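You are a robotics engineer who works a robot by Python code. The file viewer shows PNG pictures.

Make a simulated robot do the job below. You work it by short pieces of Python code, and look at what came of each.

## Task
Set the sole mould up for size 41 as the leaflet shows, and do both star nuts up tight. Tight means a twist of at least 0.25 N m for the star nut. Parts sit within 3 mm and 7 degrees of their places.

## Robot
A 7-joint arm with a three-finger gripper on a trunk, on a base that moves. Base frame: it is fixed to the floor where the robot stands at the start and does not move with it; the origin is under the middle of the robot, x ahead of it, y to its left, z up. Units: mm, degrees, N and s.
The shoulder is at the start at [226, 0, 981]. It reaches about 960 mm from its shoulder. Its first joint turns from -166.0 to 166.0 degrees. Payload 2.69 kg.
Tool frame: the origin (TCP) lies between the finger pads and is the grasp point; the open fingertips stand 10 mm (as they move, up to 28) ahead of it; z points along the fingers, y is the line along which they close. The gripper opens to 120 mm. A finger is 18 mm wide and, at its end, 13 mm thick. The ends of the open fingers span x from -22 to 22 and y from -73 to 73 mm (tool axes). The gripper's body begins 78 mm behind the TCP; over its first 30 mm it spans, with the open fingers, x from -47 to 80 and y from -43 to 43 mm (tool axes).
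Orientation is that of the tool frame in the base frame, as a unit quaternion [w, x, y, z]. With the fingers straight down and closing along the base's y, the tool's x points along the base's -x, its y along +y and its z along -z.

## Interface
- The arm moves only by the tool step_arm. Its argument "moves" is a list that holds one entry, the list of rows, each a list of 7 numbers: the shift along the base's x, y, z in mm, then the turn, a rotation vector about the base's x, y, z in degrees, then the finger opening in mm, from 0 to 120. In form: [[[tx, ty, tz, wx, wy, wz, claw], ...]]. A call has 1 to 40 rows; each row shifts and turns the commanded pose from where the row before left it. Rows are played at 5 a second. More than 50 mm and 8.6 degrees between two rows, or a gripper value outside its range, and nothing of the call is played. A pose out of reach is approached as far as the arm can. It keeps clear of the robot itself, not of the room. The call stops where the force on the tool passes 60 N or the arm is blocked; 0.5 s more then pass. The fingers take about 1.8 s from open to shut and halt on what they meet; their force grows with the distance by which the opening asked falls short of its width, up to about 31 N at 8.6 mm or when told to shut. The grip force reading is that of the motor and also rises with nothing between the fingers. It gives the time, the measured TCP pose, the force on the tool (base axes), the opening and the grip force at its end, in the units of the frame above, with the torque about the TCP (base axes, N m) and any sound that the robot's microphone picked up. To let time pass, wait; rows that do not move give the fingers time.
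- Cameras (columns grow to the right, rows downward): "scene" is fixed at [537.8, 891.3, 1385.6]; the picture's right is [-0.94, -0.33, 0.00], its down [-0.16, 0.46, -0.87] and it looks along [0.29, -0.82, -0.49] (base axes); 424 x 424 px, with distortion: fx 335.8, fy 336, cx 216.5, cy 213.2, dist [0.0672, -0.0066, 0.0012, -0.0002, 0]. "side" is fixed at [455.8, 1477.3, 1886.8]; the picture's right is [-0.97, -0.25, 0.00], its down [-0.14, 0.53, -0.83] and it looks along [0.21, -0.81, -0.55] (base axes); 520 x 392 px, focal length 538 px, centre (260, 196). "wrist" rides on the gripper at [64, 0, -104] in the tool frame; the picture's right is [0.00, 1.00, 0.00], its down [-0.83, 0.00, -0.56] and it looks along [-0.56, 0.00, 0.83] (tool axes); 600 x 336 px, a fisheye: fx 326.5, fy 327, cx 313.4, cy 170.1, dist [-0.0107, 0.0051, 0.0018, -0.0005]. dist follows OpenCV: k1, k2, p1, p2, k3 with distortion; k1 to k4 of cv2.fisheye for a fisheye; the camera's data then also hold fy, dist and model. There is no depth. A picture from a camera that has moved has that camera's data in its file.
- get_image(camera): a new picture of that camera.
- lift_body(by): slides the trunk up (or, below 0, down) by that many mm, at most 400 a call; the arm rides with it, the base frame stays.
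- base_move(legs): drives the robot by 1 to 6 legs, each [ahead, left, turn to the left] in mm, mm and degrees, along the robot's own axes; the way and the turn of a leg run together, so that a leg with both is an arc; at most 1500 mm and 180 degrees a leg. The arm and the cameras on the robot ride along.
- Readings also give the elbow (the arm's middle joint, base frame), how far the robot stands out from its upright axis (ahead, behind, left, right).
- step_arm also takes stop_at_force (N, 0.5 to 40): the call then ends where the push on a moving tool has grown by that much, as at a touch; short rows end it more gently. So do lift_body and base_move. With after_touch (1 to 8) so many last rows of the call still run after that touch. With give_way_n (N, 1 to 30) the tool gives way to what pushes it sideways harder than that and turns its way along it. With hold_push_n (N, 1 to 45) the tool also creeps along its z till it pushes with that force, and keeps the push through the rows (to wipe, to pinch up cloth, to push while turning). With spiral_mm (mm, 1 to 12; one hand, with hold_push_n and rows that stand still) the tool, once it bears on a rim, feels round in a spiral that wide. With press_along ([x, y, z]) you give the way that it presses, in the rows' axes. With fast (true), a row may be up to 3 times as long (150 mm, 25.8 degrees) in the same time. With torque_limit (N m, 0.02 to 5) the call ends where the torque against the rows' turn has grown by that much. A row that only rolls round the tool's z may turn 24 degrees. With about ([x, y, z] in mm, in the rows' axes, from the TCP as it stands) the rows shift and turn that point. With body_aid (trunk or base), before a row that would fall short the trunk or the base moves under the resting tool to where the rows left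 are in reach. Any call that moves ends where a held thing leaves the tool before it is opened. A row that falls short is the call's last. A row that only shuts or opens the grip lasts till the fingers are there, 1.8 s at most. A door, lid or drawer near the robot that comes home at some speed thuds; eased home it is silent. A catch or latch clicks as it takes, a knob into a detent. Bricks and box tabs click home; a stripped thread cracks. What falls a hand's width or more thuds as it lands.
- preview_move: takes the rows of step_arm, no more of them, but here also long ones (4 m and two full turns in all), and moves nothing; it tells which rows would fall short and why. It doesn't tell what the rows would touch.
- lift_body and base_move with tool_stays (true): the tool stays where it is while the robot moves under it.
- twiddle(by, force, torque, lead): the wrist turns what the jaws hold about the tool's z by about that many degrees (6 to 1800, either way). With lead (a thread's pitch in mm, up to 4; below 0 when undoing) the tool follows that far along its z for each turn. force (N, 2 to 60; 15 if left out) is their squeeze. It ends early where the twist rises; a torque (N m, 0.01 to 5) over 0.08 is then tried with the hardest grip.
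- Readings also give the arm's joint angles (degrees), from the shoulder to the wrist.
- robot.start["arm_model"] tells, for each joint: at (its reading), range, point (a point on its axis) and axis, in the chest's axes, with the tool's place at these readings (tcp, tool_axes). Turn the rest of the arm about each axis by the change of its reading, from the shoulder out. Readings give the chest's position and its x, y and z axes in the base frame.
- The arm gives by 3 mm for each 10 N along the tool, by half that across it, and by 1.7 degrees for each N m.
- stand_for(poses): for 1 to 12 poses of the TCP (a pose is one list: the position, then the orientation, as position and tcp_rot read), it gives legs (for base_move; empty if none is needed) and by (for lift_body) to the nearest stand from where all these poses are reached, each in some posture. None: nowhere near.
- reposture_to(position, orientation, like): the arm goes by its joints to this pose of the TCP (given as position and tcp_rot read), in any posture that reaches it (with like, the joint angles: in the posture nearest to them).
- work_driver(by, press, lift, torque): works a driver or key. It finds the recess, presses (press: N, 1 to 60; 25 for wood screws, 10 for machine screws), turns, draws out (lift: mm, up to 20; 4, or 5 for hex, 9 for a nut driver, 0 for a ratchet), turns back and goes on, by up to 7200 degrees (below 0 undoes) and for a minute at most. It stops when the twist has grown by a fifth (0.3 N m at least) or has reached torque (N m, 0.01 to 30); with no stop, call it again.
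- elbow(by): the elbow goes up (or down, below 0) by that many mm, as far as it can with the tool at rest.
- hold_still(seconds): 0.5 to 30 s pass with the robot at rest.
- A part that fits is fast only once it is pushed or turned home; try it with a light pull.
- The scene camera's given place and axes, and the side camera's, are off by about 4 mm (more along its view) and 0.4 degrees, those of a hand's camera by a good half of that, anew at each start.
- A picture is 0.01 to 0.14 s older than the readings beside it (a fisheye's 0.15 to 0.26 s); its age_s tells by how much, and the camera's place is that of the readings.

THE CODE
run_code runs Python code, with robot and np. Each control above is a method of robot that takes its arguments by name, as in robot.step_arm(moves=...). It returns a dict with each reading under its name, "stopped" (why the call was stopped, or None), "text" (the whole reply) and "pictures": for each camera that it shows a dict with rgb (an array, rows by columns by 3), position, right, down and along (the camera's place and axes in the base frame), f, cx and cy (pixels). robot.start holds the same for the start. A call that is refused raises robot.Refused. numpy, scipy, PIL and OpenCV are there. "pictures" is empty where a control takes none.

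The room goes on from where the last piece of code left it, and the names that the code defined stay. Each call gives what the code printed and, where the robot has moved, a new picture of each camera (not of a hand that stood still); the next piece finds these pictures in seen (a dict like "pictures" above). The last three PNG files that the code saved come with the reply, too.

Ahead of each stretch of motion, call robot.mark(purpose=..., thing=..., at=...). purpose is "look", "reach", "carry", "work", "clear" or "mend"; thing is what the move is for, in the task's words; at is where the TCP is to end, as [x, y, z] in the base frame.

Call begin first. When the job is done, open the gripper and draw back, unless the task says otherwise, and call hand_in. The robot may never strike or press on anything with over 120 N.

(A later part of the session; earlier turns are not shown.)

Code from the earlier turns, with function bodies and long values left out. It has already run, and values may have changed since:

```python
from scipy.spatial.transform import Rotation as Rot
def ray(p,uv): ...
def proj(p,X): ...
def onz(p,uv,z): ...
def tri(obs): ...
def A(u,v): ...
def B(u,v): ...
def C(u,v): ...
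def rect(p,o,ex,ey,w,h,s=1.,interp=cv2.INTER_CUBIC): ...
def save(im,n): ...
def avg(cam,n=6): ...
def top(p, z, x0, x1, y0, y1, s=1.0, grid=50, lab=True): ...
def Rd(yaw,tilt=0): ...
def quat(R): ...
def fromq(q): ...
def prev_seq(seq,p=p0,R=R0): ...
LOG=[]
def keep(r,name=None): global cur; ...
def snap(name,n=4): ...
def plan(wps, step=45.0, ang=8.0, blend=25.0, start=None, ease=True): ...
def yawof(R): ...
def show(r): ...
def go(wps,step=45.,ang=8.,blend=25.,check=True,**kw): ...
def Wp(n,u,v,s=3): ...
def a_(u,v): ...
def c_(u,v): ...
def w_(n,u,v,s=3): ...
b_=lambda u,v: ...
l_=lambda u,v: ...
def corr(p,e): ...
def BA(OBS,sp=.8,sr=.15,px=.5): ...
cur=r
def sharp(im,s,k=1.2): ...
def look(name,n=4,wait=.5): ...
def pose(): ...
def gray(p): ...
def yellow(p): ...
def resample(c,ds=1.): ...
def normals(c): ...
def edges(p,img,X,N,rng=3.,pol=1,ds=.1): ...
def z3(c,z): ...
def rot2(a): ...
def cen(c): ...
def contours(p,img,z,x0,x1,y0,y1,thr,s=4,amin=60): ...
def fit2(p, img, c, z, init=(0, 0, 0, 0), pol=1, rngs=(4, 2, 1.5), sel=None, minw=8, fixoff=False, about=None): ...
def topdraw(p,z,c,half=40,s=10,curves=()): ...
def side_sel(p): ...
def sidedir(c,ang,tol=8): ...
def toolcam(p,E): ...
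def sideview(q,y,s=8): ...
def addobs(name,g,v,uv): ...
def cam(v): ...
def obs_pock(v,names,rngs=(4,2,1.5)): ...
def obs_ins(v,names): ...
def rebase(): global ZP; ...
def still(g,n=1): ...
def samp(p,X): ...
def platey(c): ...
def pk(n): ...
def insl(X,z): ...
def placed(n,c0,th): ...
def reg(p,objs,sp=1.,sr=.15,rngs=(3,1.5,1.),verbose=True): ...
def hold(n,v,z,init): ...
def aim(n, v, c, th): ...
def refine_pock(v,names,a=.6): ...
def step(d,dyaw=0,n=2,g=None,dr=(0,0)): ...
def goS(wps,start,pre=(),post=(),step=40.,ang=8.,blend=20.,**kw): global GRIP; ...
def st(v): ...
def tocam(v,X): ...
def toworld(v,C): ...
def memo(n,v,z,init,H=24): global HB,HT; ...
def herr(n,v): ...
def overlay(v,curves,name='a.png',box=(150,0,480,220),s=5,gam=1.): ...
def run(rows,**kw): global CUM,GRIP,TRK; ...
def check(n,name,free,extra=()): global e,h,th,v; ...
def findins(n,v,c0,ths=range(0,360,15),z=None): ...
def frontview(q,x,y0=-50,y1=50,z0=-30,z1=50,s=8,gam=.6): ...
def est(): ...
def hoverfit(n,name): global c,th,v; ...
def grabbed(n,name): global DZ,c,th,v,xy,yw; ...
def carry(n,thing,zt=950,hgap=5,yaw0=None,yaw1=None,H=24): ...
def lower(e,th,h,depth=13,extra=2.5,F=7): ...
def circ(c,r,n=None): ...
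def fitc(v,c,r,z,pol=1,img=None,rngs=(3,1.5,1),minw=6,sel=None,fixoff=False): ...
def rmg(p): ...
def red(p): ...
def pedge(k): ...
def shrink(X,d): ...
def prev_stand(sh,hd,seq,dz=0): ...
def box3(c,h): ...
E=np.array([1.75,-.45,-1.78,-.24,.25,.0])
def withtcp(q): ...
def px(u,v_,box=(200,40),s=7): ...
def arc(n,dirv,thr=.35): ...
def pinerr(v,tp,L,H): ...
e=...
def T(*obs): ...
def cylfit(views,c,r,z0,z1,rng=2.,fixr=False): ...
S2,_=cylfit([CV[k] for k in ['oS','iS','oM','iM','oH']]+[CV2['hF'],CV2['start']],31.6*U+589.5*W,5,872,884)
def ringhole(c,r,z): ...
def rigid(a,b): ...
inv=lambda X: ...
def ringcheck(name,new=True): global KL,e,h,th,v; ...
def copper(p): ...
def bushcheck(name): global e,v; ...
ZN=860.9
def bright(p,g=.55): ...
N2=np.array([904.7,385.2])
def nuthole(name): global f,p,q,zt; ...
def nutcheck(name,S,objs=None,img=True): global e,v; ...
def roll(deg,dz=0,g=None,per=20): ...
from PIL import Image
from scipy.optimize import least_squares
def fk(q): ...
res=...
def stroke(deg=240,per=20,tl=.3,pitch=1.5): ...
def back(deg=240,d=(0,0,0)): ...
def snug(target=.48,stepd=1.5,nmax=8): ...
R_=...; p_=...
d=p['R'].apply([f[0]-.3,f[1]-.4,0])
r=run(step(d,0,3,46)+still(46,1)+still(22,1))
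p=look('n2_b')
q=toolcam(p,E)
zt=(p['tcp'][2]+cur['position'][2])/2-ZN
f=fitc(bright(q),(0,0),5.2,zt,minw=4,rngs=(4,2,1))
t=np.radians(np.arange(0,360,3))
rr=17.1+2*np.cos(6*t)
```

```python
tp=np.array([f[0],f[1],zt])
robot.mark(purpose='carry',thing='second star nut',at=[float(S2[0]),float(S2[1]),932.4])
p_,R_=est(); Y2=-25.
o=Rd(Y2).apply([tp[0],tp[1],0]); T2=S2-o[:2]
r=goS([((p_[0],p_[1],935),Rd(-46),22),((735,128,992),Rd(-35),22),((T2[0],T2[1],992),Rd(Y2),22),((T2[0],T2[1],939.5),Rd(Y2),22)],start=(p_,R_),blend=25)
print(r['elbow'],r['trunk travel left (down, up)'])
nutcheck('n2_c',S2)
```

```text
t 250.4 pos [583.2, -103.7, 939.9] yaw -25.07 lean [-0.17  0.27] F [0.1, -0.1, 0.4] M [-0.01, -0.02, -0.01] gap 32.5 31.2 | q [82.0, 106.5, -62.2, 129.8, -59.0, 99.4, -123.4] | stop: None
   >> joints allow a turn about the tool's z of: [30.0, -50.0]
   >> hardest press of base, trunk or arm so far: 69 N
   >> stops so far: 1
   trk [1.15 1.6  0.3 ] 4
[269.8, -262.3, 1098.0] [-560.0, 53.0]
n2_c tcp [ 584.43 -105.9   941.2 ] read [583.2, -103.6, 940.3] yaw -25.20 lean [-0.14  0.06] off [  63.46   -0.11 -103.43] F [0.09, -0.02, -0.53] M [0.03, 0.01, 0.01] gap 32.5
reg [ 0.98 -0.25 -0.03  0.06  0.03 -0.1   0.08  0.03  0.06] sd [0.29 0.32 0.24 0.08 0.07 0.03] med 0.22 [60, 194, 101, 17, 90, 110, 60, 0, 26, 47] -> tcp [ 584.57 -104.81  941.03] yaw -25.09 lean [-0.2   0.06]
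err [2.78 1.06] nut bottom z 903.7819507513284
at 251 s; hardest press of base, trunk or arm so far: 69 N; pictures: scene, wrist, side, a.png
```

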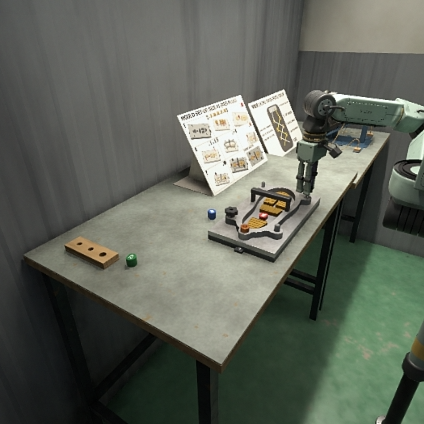

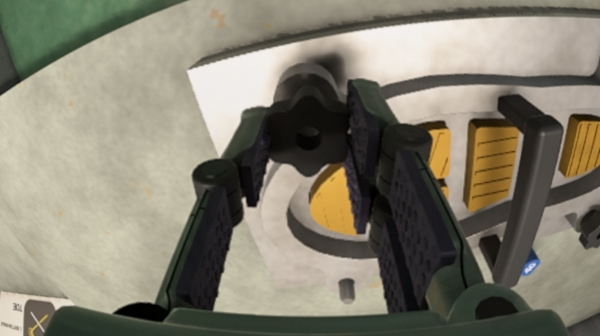

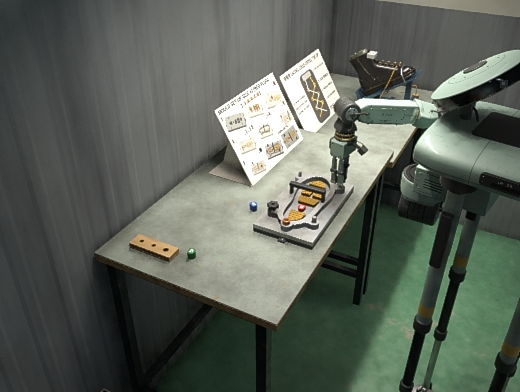

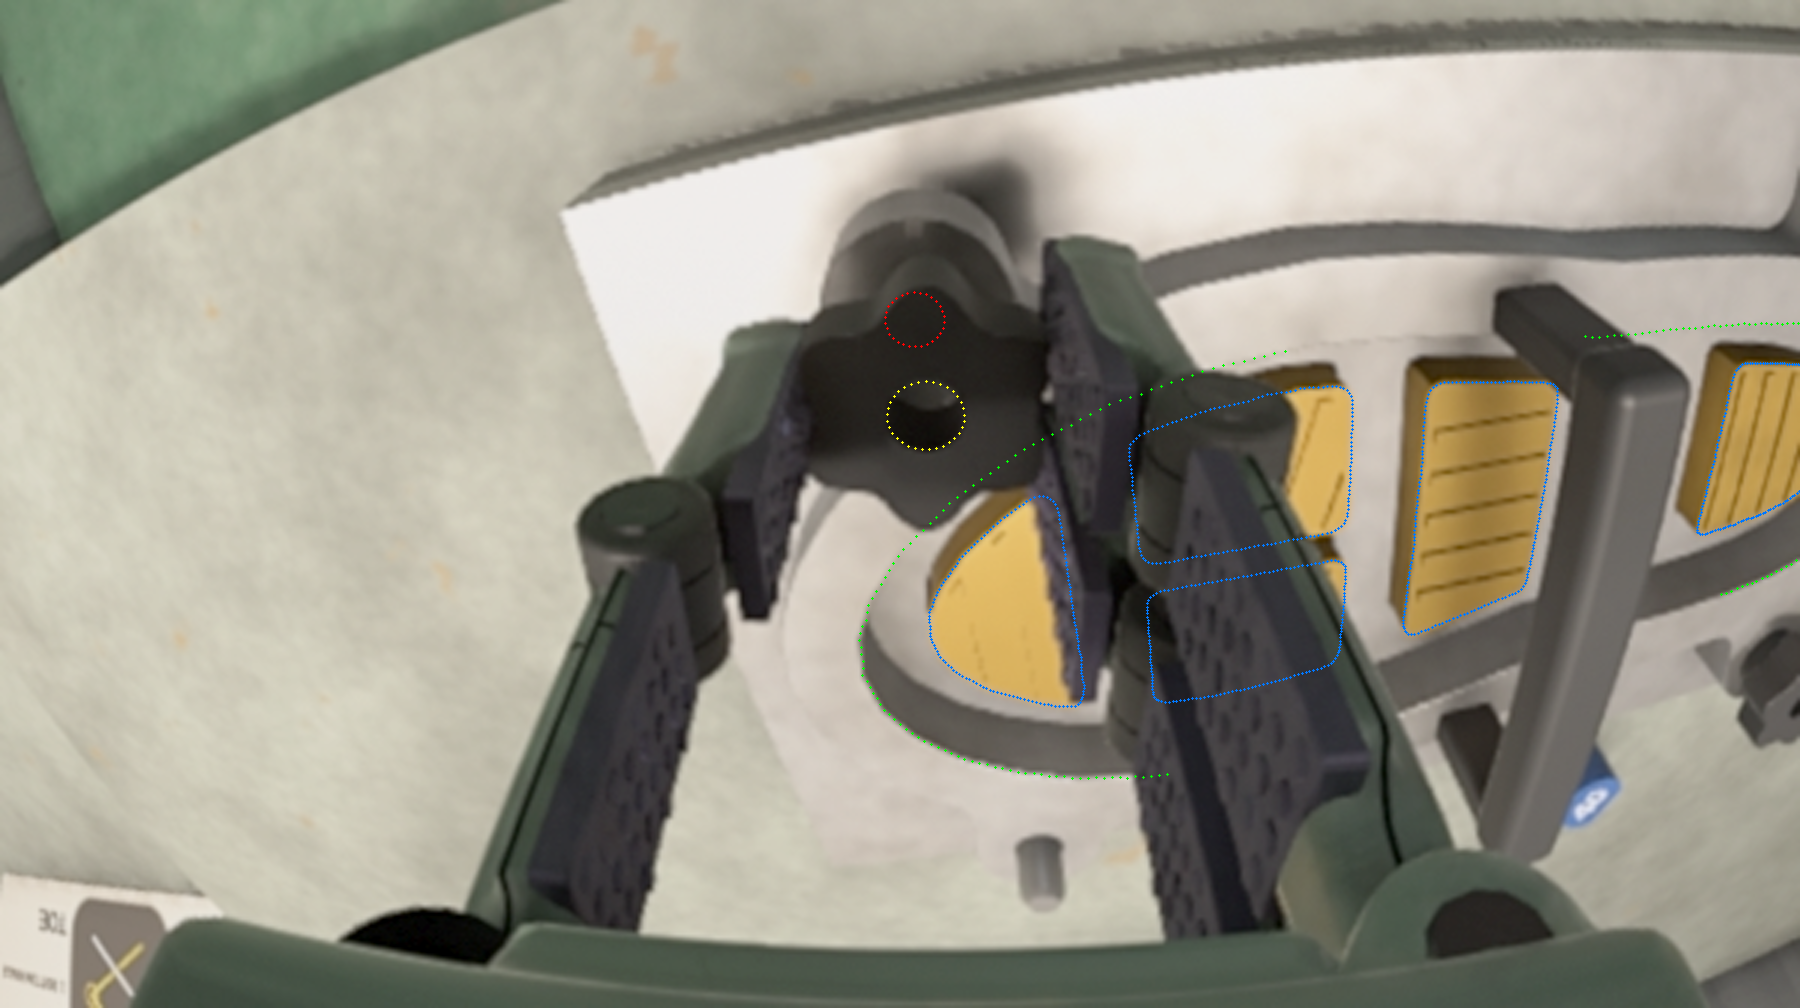

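```python
for a in [30,60,120,240]:
    print(a,robot.preview_move(moves=[step([-2.8,-1,-8],0,1)+roll(-a,0,22,20)])['text'])
print(robot.preview_move(moves=[roll(-240,0,22,10)])['text'])
print(robot.preview_move(moves=[roll(-240,0,22,20)])['text'])
print(cur['text'])
qc=np.array(cur['joint angles']); P0_,R0_,pts=fk(qc); print(P0_,pts.round())
for q2 in [120,114,110,106,102,98]:
    s_=least_squares(res,np.r_[qc[0],qc[2:]]); q_=np.r_[s_.x[0],q2,s_.x[1:]]; print(q_.round(1),fk(q_)[2][3].round())
```

```text
30 every row is in reach
60 every row is in reach
120 every row is in reach
240 every row is in reach
every row is in reach
every row is in reach
t: 250.9
position: [583.2, -103.6, 940.3]
tcp_rot: [-0.002, 0.217, 0.976, 0.002]
contact_force: [0.0, 0.5, -0.9]
mean force: [0.09, -0.02, -0.53]
wrist_torque: [0.03, 0.01, 0.01]
finger_gap: 32.5
finger_force: 31.1
joint angles: [82.0, 106.5, -62.1, 129.8, -58.9, 99.4, -123.3]
elbow: [266.7, -265.5, 1100.4]
trunk travel left (down, up): [-560.0, 53.0]
robot x, y, heading: [118.6, 160.0, -22.7]
stands out: [584.0, 306.0, 306.0, 405.0]
chest position: [233.9, 112.6, 981.7]
chest axes: [[0.9207, -0.3902, 0.0], [0.3902, 0.9207, 0.0], [0.0, 0.0, 1.0]]
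hardest press of base, trunk or arm so far: 69 N
stops so far: 1
[406.36 -63.03 -40.83] [[ 100.    0.  100.]
 [ 100.    0.    0.]
 [ 114. -103.   31.]
 [ 178. -333.  118.]
 [ 267. -260.  155.]
 [ 407.  -64.  195.]
 [ 407.  -63.  125.]]
[  89.1  120.   -66.3  129.8  -52.3   87.  -131.8] [ 137. -304.  192.]
[  86.   114.   -64.6  129.8  -55.4   92.4 -127.9] [ 154. -320.  160.]
[  83.9  110.   -63.3  129.8  -57.3   96.1 -125.4] [ 167. -328.  138.]
[  81.7  106.   -61.9  129.8  -59.1   99.9 -123. ] [ 180. -333.  115.]
[  79.4  102.   -60.3  129.8  -60.8  103.8 -120.7] [ 194. -337.   92.]
[  77.1   98.   -58.6  129.8  -62.3  107.9 -118.4] [ 209. -338.   68.]
at 251 s; hardest press of base, trunk or arm so far: 69 N; pictures: scene, wrist, side
```

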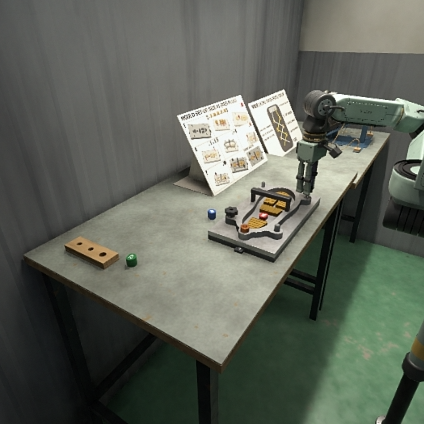

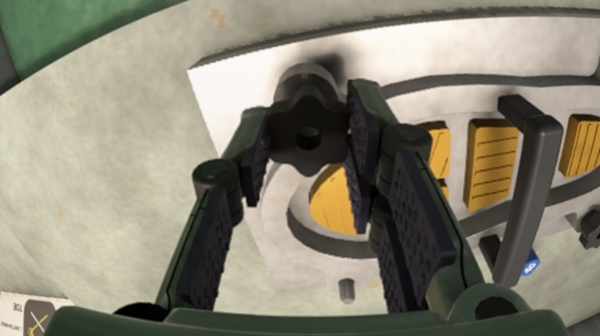

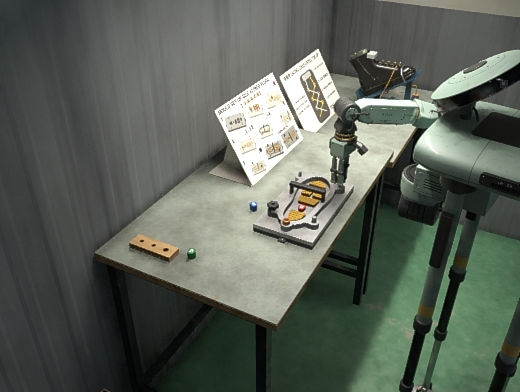

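```python
print(type(LOG),len(LOG))
try:
    k=list(LOG)[-1]; print(k, type(LOG[k]) if isinstance(LOG,dict) else '', list(LOG[k].keys()) if isinstance(LOG,dict) else '')
except Exception as ex: print(ex)
def toq(R): x=R.as_quat(); return [float(x[3]),float(x[0]),float(x[1]),float(x[2])]
print(robot.stand_for(poses=[[float(S2[0]),float(S2[1]),930.]+toq(Rd(y)) for y in (-25,-85,-145,-205,-265)])['text'])
# how far can the tool go toward the side where q1 grows before the preview objects?
sh=np.array([326,73.6]); p_,R_=pose()
for da in [5,10,15,20,25]:
    d=Rot.from_euler('z',-da,degrees=True).apply(np.r_[p_[:2]-sh,0])[:2]+sh-p_[:2]
    print(da,'|',robot.preview_move(moves=[step([d[0],d[1],0],-da,6)])['text'],'|',robot.preview_move(moves=[step([d[0],d[1],0],-da,6)+roll(-240,0,22,20)])['text'])
s=avg('side'); im=Image.fromarray(np.uint8(np.clip(s['rgb'],0,255))).crop((300,30,520,250)).resize((1100,1100),Image.LANCZOS); im.save('a.png')
```

```text
<class 'list'> 0
list index out of range
legs: []
by: 0.0
5 | every row is in reach | every row is in reach
10 | every row is in reach | every row is in reach
15 | every row is in reach | every row is in reach
20 | every row is in reach | every row is in reach
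25 | every row is in reach | every row is in reach
at 251 s; hardest press of base, trunk or arm so far: 69 N; pictures: scene, wrist, side, a.png
```

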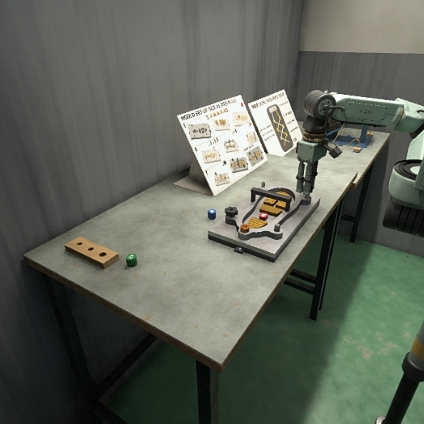

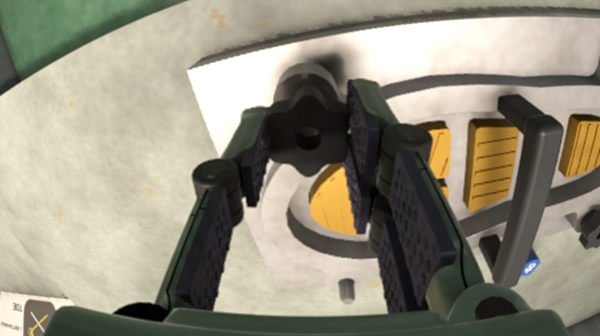

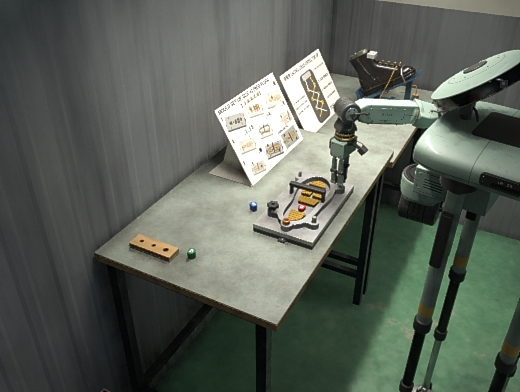

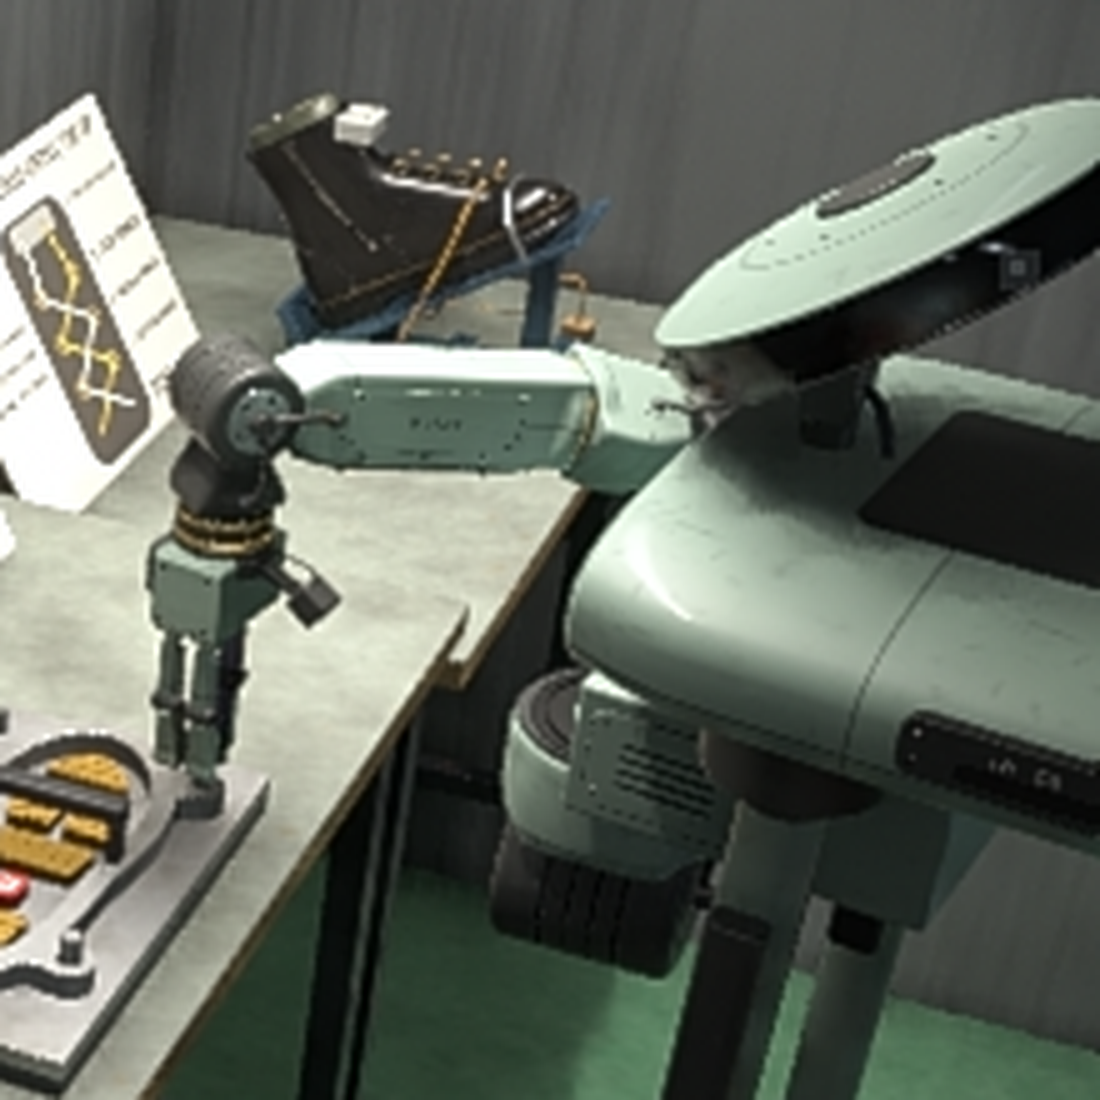

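```python
r=keep(robot.base_move(legs=[[0.,0.,-16.]],tool_stays=True)); show(r); print(r['robot x, y, heading'],r['elbow'])
TRK=[]
nutcheck('n2_d',S2)
```

```text
t 253.6 pos [586.1, -99.2, 940.9] yaw -24.60 lean [-0.22  0.05] F [-0.4, -0.1, 0.2] M [-0.02, 0.02, -0.02] gap 32.5 31.1 | q [58.0, 113.4, -64.8, 129.6, -56.1, 92.9, -116.1] | stop: None
   >> hardest press of base, trunk or arm so far: 69 N
   >> stops so far: 1
[119.9, 158.4, -38.4] [290.9, -302.5, 1144.0]
n2_d tcp [ 585.49 -100.65  941.3 ] read [586.1, -99.2, 940.8] yaw -24.51 lean [-0.17 -0.03] off [  63.46   -0.14 -103.44] F [0.21, -0.08, -0.51] M [0.0, 0.02, -0.03] gap 32.5
reg [ 0.63  0.55  0.8   0.   -0.11 -0.06  0.12  0.04  0.16] sd [0.25 0.31 0.2  0.08 0.07 0.03] med 0.22 [50, 194, 113, 0, 156, 114, 62, 0, 58, 50] -> tcp [ 586.46 -100.67  940.95] yaw -24.52 lean [-0.23 -0.14]
err [4.64 5.08] nut bottom z 903.6967787015531
at 254 s; hardest press of base, trunk or arm so far: 69 N; pictures: scene, wrist, side, a.png
```

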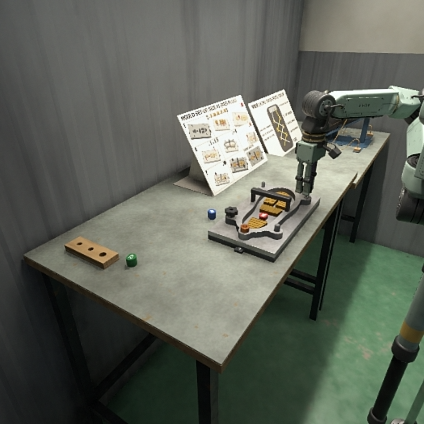

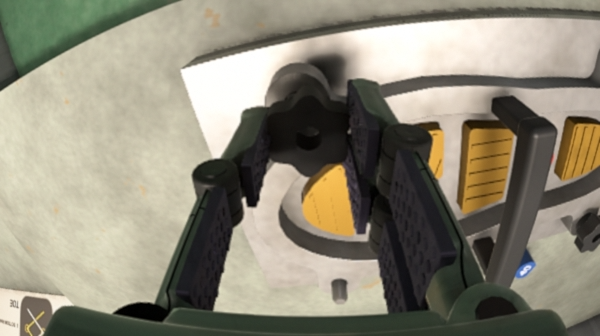

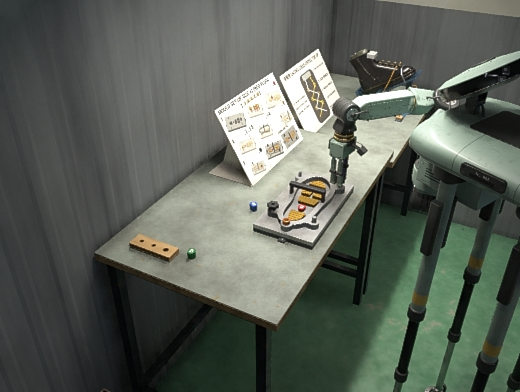

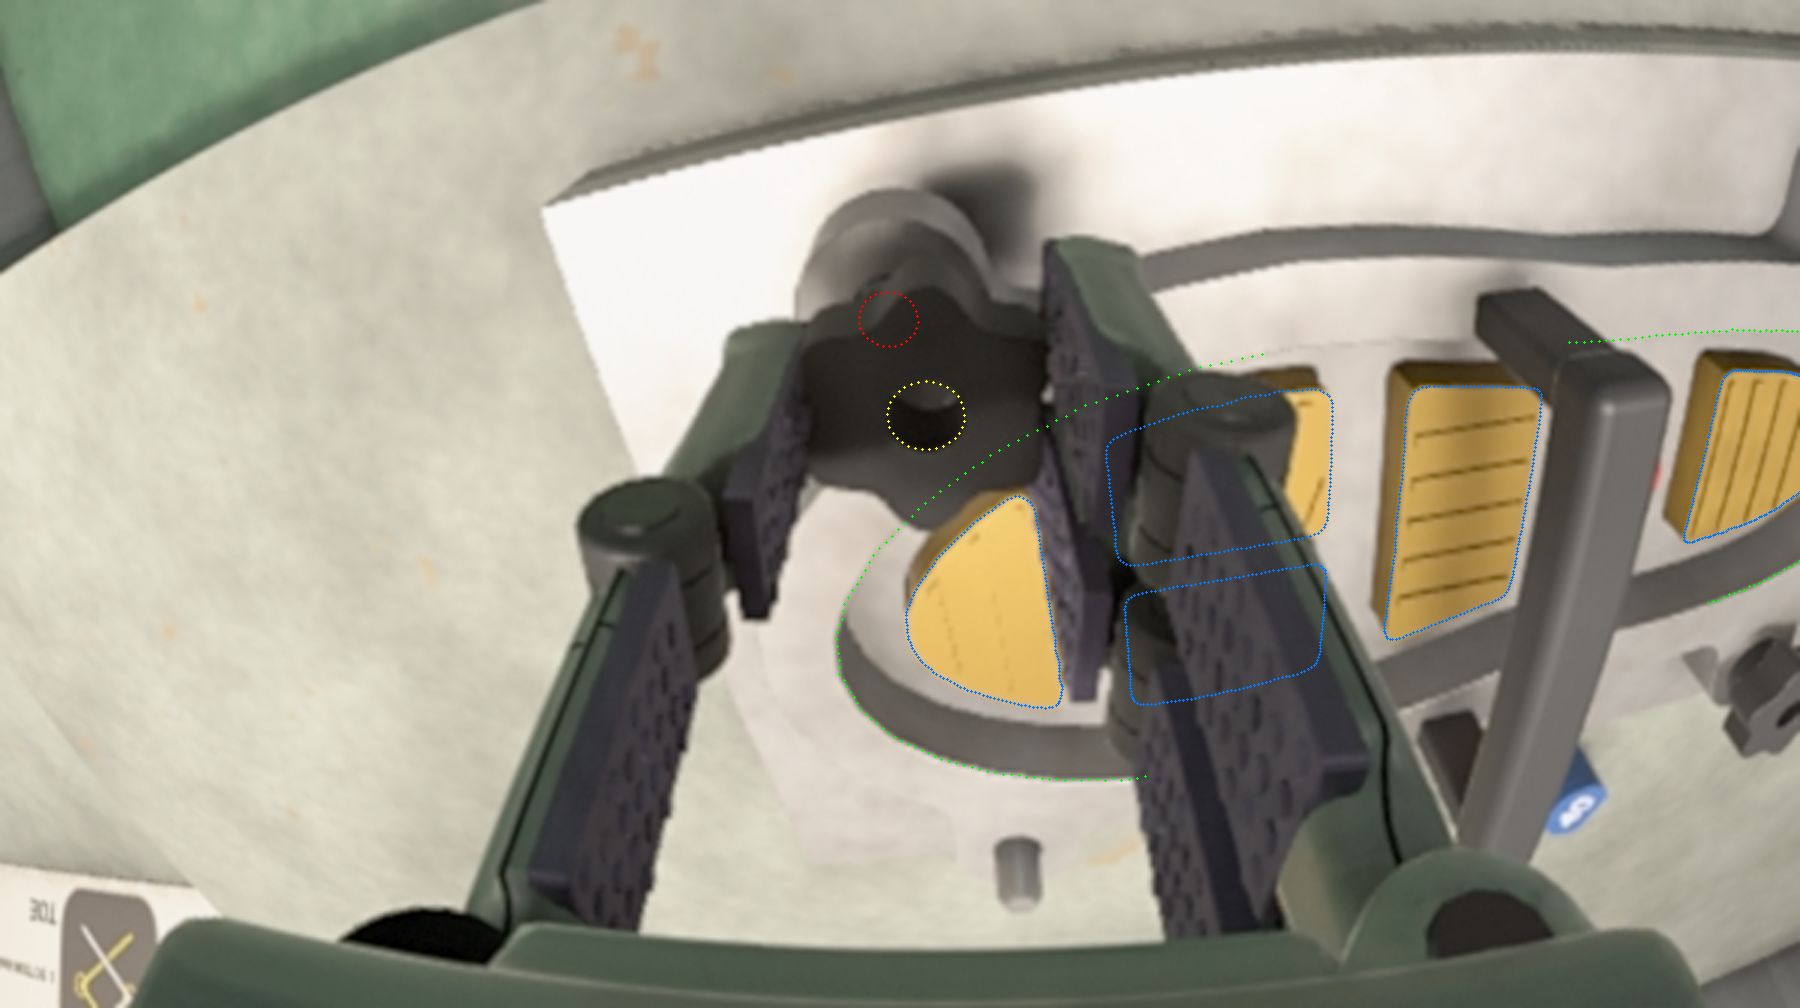

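```python
r=run(step([-e[0],-e[1],-4.5],0,2,22))
nutcheck('n2_e',S2)
```

```text
t 254.8 pos [580.9, -103.9, 937.2] yaw -24.60 lean [-0.22  0.05] F [0.3, -0.8, -0.6] M [0.03, -0.06, -0.03] gap 32.5 30.9 | q [57.3, 109.4, -63.8, 130.4, -58.2, 96.0, -114.7] | stop: None
   >> joints allow a turn about the tool's z of: [290.0, -60.0]
   >> hardest press of base, trunk or arm so far: 69 N
   >> stops so far: 1
   trk [0. 0. 0.] 1
n2_e tcp [ 580.81 -105.26  936.6 ] read [581.1, -103.9, 937.4] yaw -24.61 lean [-0.19 -0.05] off [  63.46   -0.16 -103.43] F [0.23, 0.08, -0.74] M [-0.03, 0.03, 0.01] gap 32.5
reg [ 0.9   0.85  0.65 -0.01 -0.04 -0.13  0.09  0.02  0.17] sd [0.27 0.31 0.22 0.08 0.07 0.03] med 0.23 [58, 194, 86, 12, 98, 96, 64, 0, 32, 44] -> tcp [ 582.14 -104.97  936.55] yaw -24.52 lean [-0.22 -0.14]
err [0.32 0.77] nut bottom z 899.3053628842255
at 255 s; hardest press of base, trunk or arm so far: 69 N; pictures: scene, wrist, side, a.png
```

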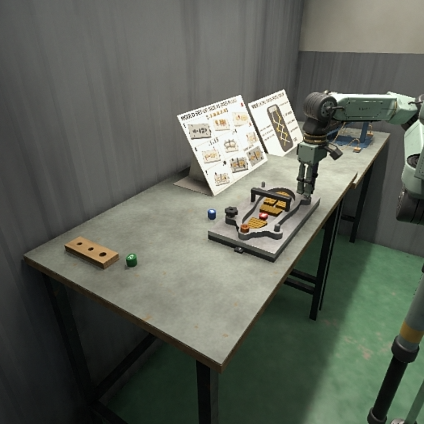

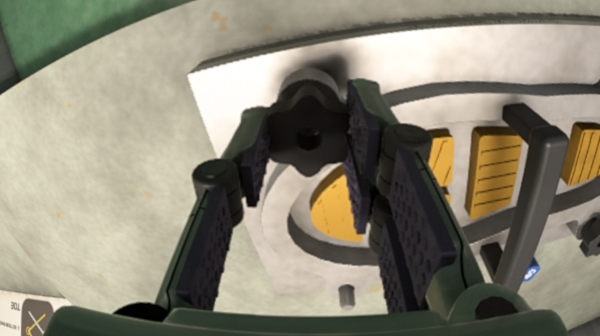

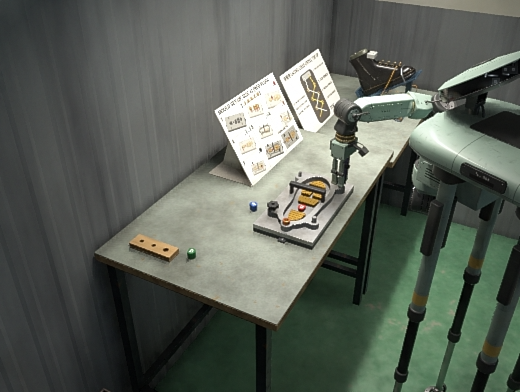

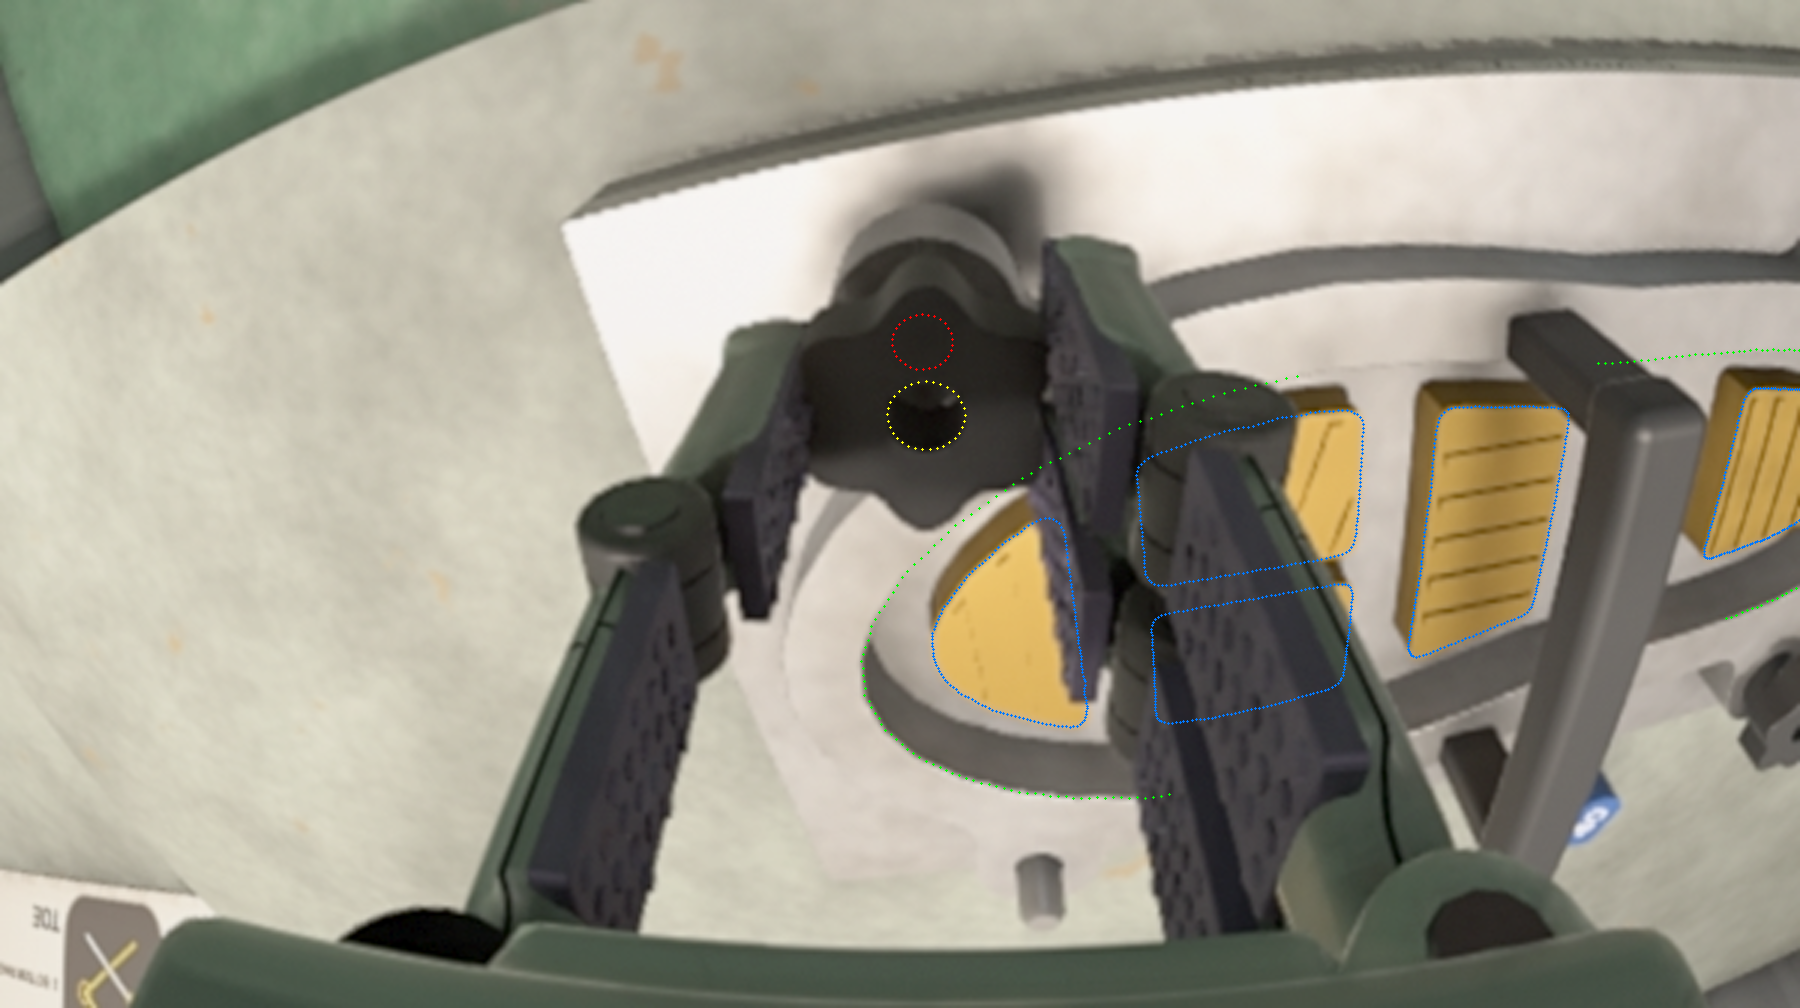

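```python
r=run(step([-.15,-.4,-2],0,1,22)+step([0,0,-6],0,6,22),stop_at_force=4)
nutcheck('n2_f',S2,img=False)
```

```text
t 256.7 pos [580.2, -106.2, 931.0] yaw -24.49 lean [-0.22  0.05] F [0.3, -0.4, 0.2] M [0.03, -0.02, 0.03] gap 32.5 30.6 | q [57.4, 109.1, -64.3, 130.7, -58.7, 95.8, -114.7] | stop: stopped in row 5: the force on the tool changed by as much as was asked; the commanded pose now lies on the row's line, as far along as the tool got
   >> joints allow a turn about the tool's z of: [290.0, -60.0]
   >> hardest press of base, trunk or arm so far: 69 N
   >> stops so far: 1
   >> stopped in row 5: the force on the tool changed by as much as was asked; the commanded pose now lies on the row's line, as far along as the tool got
   trk [0. 0. 0.] 1
n2_f tcp [ 581.12 -105.89  932.7 ] read [580.2, -106.2, 931.0] yaw -24.60 lean [-0.13  0.04] off [  63.44   -0.15 -103.45] F [0.13, -0.13, 0.11] M [0.05, 0.0, 0.01] gap 32.5
reg [ 0.44  0.47  0.44  0.01 -0.11 -0.13  0.12  0.04  0.24] sd [0.26 0.28 0.22 0.07 0.07 0.03] med 0.22 [61, 194, 88, 17, 102, 96, 66, 0, 55, 46] -> tcp [ 581.76 -105.98  932.59] yaw -24.55 lean [-0.2  -0.11]
err [-0.05 -0.21] nut bottom z 895.3441575694131
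at 257 s; hardest press of base, trunk or arm so far: 69 N; pictures: scene, wrist, side
```

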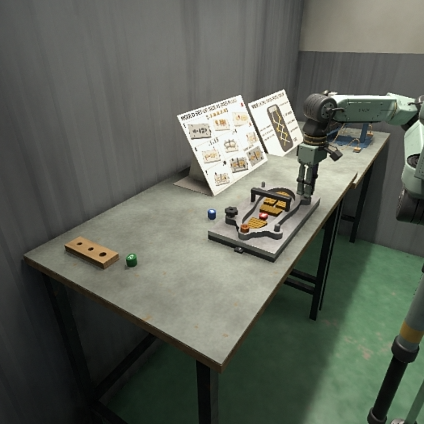

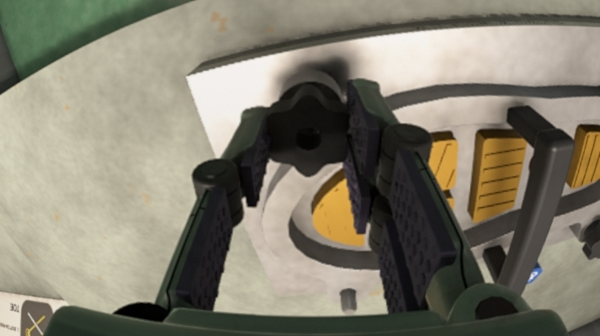

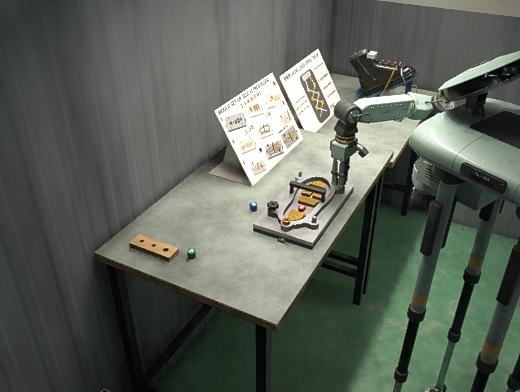

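```python
robot.mark(purpose='work',thing='second star nut',at=[float(S2[0]),float(S2[1]),926.3])
rows=step([0,0,-1.1],-6,1,22)+roll(-234,-1.0,22,18)
t=robot.preview_move(moves=[rows])['text']; print(t)
if 'every row' in t:
    r=run(rows,torque_limit=.25)
    nutcheck('n2_g',S2)
```

```text
every row is in reach
t 260.5 pos [580.6, -106.2, 931.7] yaw 95.35 lean [ 0.09 -0.24] F [3.1, -0.1, 5.4] M [-0.03, 0.01, 0.04] gap 32.5 31.0 | q [58.6, 111.2, -64.9, 131.0, -58.0, 93.6, 124.3] | stop: None
   >> joints allow a turn about the tool's z of: [50.0, -300.0]
   >> hardest press of base, trunk or arm so far: 69 N
   >> stops so far: 1
   trk [0.2 0.  1.4] 2
n2_g tcp [ 581.39 -106.06  930.84] read [580.6, -106.2, 931.7] yaw 95.19 lean [ 0.22 -0.18] off [  63.44   -0.16 -103.44] F [2.45, -0.02, 5.57] M [-0.01, 0.1, 0.06] gap 32.5
reg [-1.57  0.6  -0.43  0.08  0.2  -0.02  0.34  0.07 -0.06] sd [0.24 0.26 0.23 0.07 0.06 0.06] med 0.25 [108, 115, 18, 158, 156, 107, 0, 0, 107, 80] -> tcp [ 582.5  -105.83  931.44] yaw 95.32 lean [ 0.06 -0.27]
err [-0.05 -0.23] nut bottom z 894.190609243898
at 261 s; hardest press of base, trunk or arm so far: 69 N; pictures: scene, wrist, side, a.png
```

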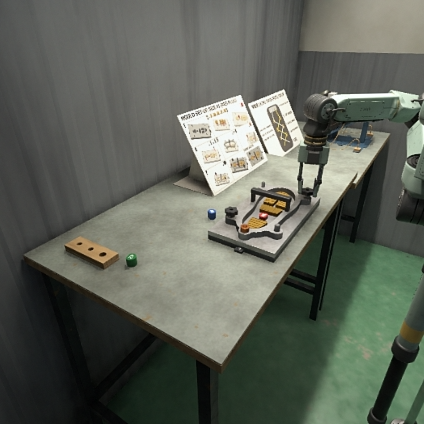

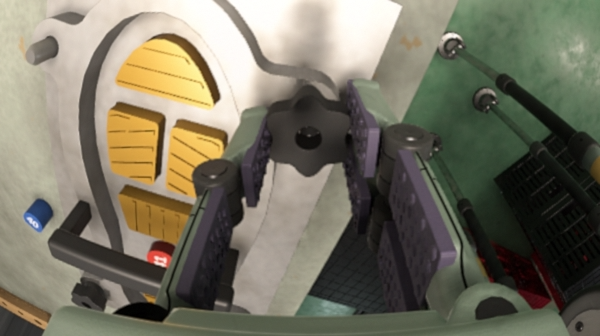

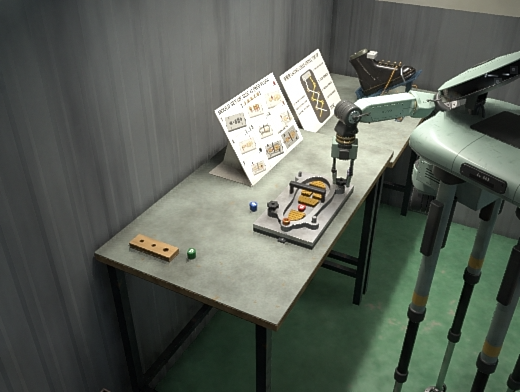

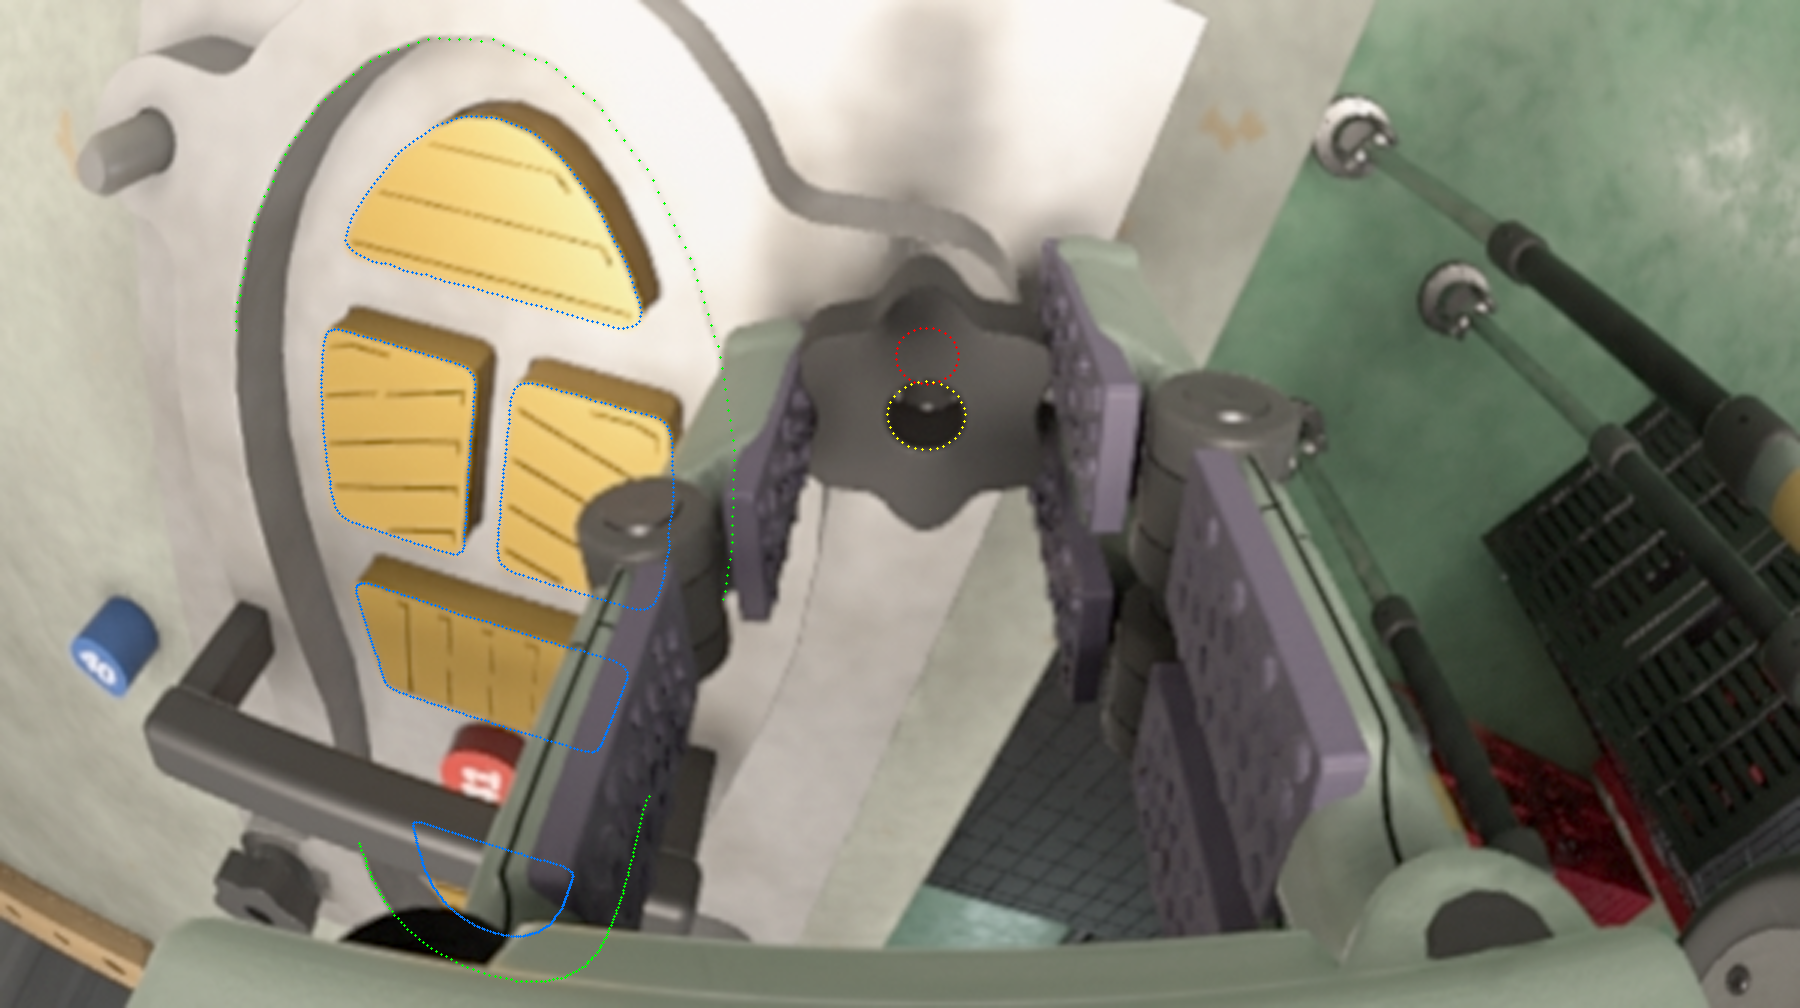

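```python
zn=931.5; dz=1.2
for per in [20,20,20,16]:
    r=back(d=(0,0,dz))
    if r is None or r['stopped']: break
    pz=(pose()[0]+np.array(r['position']))/2; print('free pos',pz,'nut-follow z',zn)
    if np.hypot(*(pz[:2]-(S2+[-.7,0])))>2.5: print('off axis'); break
    dz=float(np.clip(zn-pz[2],-1,1))*.6
    r=stroke(per=per,tl=.2); zn-=1
    if r is None or r['stopped'] or abs(r['wrist_torque'][2])>.15 or np.linalg.norm(r['contact_force'])>15: break
nutcheck('n2_h',S2)
```

```text
t 264.3 pos [580.8, -106.6, 930.1] yaw -24.60 lean [-0.18  0.27] F [0.7, 0.1, -0.7] M [0.01, 0.02, 0.03] gap 46.1 0.1 | q [55.2, 104.2, -62.7, 130.9, -60.8, 100.1, -112.2] | stop: None
   >> joints allow a turn about the tool's z of: [290.0, -60.0]
   >> hardest press of base, trunk or arm so far: 69 N
   >> stops so far: 1
   trk [ 0.27 -0.27 -0.93] 3
free pos [ 581.   -106.72  930.  ] nut-follow z 931.5
t 265.0 pos [581.0, -106.1, 930.0] yaw -24.60 lean [-0.04  0.36] F [0.6, 1.8, -0.5] M [0.03, -0.02, 0.02] gap 33.2 27.8 | q [55.2, 104.2, -62.6, 130.9, -60.8, 100.1, -112.2] | stop: None
   >> mean force: [0.37, 0.9, -0.26]
   >> joints allow a turn about the tool's z of: [290.0, -60.0]
   >> hardest press of base, trunk or arm so far: 69 N
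   >> stops so far: 1
   trk [ 0.35  0.18 -0.78] 4
t 267.8 pos [581.3, -106.5, 928.6] yaw 95.43 lean [ 0.1 -0.4] F [2.6, 0.9, 0.5] M [0.0, 0.03, 0.05] gap 32.8 30.5 | q [59.0, 111.7, -65.4, 131.3, -58.1, 92.8, 123.9] | stop: None
   >> joints allow a turn about the tool's z of: [50.0, -300.0]
   >> hardest press of base, trunk or arm so far: 69 N
   >> stops so far: 1
   trk [ 0.52 -0.18 -0.94] 5
t 270.9 pos [581.6, -105.8, 931.7] yaw -24.71 lean [-0.31  0.19] F [1.0, 0.2, 0.4] M [-0.01, 0.0, 0.0] gap 45.7 0.1 | q [55.2, 104.9, -62.9, 130.6, -60.5, 99.8, -112.4] | stop: None
   >> joints allow a turn about the tool's z of: [290.0, -60.0]
   >> hardest press of base, trunk or arm so far: 69 N
   >> stops so far: 1
   trk [0.68 0.43 1.3 ] 6
free pos [ 581.9  -105.79  931.62] nut-follow z 930.5
t 271.6 pos [581.7, -105.9, 931.7] yaw -24.71 lean [-0.31  0.19] F [0.4, 0.1, 0.3] M [0.04, 0.02, 0.01] gap 33.1 26.9 | q [55.2, 104.8, -62.8, 130.6, -60.5, 99.8, -112.4] | stop: None
   >> mean force: [-0.09, -0.27, -0.08]
   >> joints allow a turn about the tool's z of: [290.0, -60.0]
   >> hardest press of base, trunk or arm so far: 69 N
   >> stops so far: 1
   trk [0.67 0.29 1.11] 7
t 274.4 pos [580.3, -106.0, 930.6] yaw 95.51 lean [ 0.17 -0.15] F [0.5, 0.1, -1.1] M [0.01, 0.01, 0.05] gap 33.1 30.7 | q [58.0, 109.9, -64.5, 131.1, -58.6, 94.8, 125.1] | stop: None
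   >> joints allow a turn about the tool's z of: [50.0, -300.0]
   >> hardest press of base, trunk or arm so far: 69 N
   >> stops so far: 1
   trk [-0.64  0.16  0.89] 8
t 277.5 pos [580.3, -106.8, 927.3] yaw -24.24 lean [-0.2   0.16] F [0.5, -0.5, 0.0] M [-0.02, 0.04, 0.0] gap 45.8 0.1 | q [54.8, 103.1, -62.6, 130.9, -61.4, 100.9, -112.1] | stop: None
   >> joints allow a turn about the tool's z of: [290.0, -60.0]
   >> hardest press of base, trunk or arm so far: 69 N
   >> stops so far: 1
   trk [-0.57 -0.57 -1.61] 9
free pos [ 580.12 -106.73  927.41] nut-follow z 929.5
t 278.5 pos [581.1, -106.6, 929.3] yaw -24.71 lean [-0.29  0.3 ] F [0.7, 3.5, 0.2] M [0.03, -0.02, 0.02] gap 33.1 30.7 | q [54.8, 103.4, -62.7, 130.9, -61.3, 100.6, -111.6] | stop: None
   >> mean force: [0.61, 1.21, 0.17]
   >> joints allow a turn about the tool's z of: [290.0, -60.0]
   >> hardest press of base, trunk or arm so far: 69 N
   >> stops so far: 1
   trk [ 0.21 -0.33  0.35] 10
t 281.3 pos [581.5, -105.6, 927.9] yaw 95.43 lean [-0.07 -0.25] F [1.0, 1.1, 0.6] M [-0.03, 0.01, 0.03] gap 33.1 31.0 | q [58.9, 111.8, -65.6, 131.2, -58.0, 92.7, 124.0] | stop: None
   >> joints allow a turn about the tool's z of: [50.0, -300.0]
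   >> hardest press of base, trunk or arm so far: 69 N
   >> stops so far: 1
   trk [ 0.55  0.61 -0.05] 11
t 284.4 pos [580.8, -107.0, 926.1] yaw -24.35 lean [-0.34  0.07] F [-0.1, -0.1, -0.8] M [-0.01, -0.01, 0.03] gap 46.0 0.1 | q [55.6, 104.9, -63.5, 131.0, -60.9, 99.1, -112.9] | stop: None
   >> joints allow a turn about the tool's z of: [290.0, -60.0]
   >> hardest press of base, trunk or arm so far: 69 N
   >> stops so far: 1
   trk [-0.13 -0.72 -2.24] 12
free pos [ 581.45 -106.66  927.49] nut-follow z 928.5
t 285.4 pos [582.5, -105.9, 928.1] yaw -24.35 lean [-0.2   0.16] F [1.7, 2.6, -0.1] M [0.02, -0.05, 0.02] gap 32.7 30.7 | q [55.5, 104.9, -63.5, 131.0, -60.9, 99.1, -112.8] | stop: None
   >> mean force: [0.37, 0.79, 0.09]
   >> joints allow a turn about the tool's z of: [290.0, -60.0]
   >> hardest press of base, trunk or arm so far: 69 N
   >> stops so far: 1
   trk [ 1.45  0.35 -0.22] 13
t 288.9 pos [581.4, -105.8, 927.2] yaw 95.43 lean [-0.07 -0.25] F [-2.8, -0.2, 0.5] M [0.02, -0.09, 0.04] gap 32.7 31.1 | q [58.0, 110.0, -65.3, 131.4, -59.0, 94.2, 125.0] | stop: None
   >> joints allow a turn about the tool's z of: [50.0, -300.0]
   >> hardest press of base, trunk or arm so far: 69 N
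   >> stops so far: 1
   trk [ 0.32  0.41 -0.11] 14
n2_h tcp [ 581.17 -104.79  926.37] read [581.4, -105.8, 927.2] yaw 95.14 lean [-0.11 -0.19] off [  63.43   -0.16 -103.43] F [-2.89, -0.46, -0.08] M [0.02, 0.0, 0.02] gap 32.7
reg [-1.76 -0.4  -0.8   0.04  0.18 -0.08  0.28  0.07  0.08] sd [0.22 0.26 0.23 0.07 0.06 0.06] med 0.24 [109, 121, 4, 158, 156, 105, 0, 0, 109, 74] -> tcp [ 582.62 -105.49  926.75] yaw 95.30 lean [-0.21 -0.24]
err [-0.1   0.12] nut bottom z 889.505520158416
at 289 s; hardest press of base, trunk or arm so far: 69 N; pictures: scene, wrist, side, a.png
```

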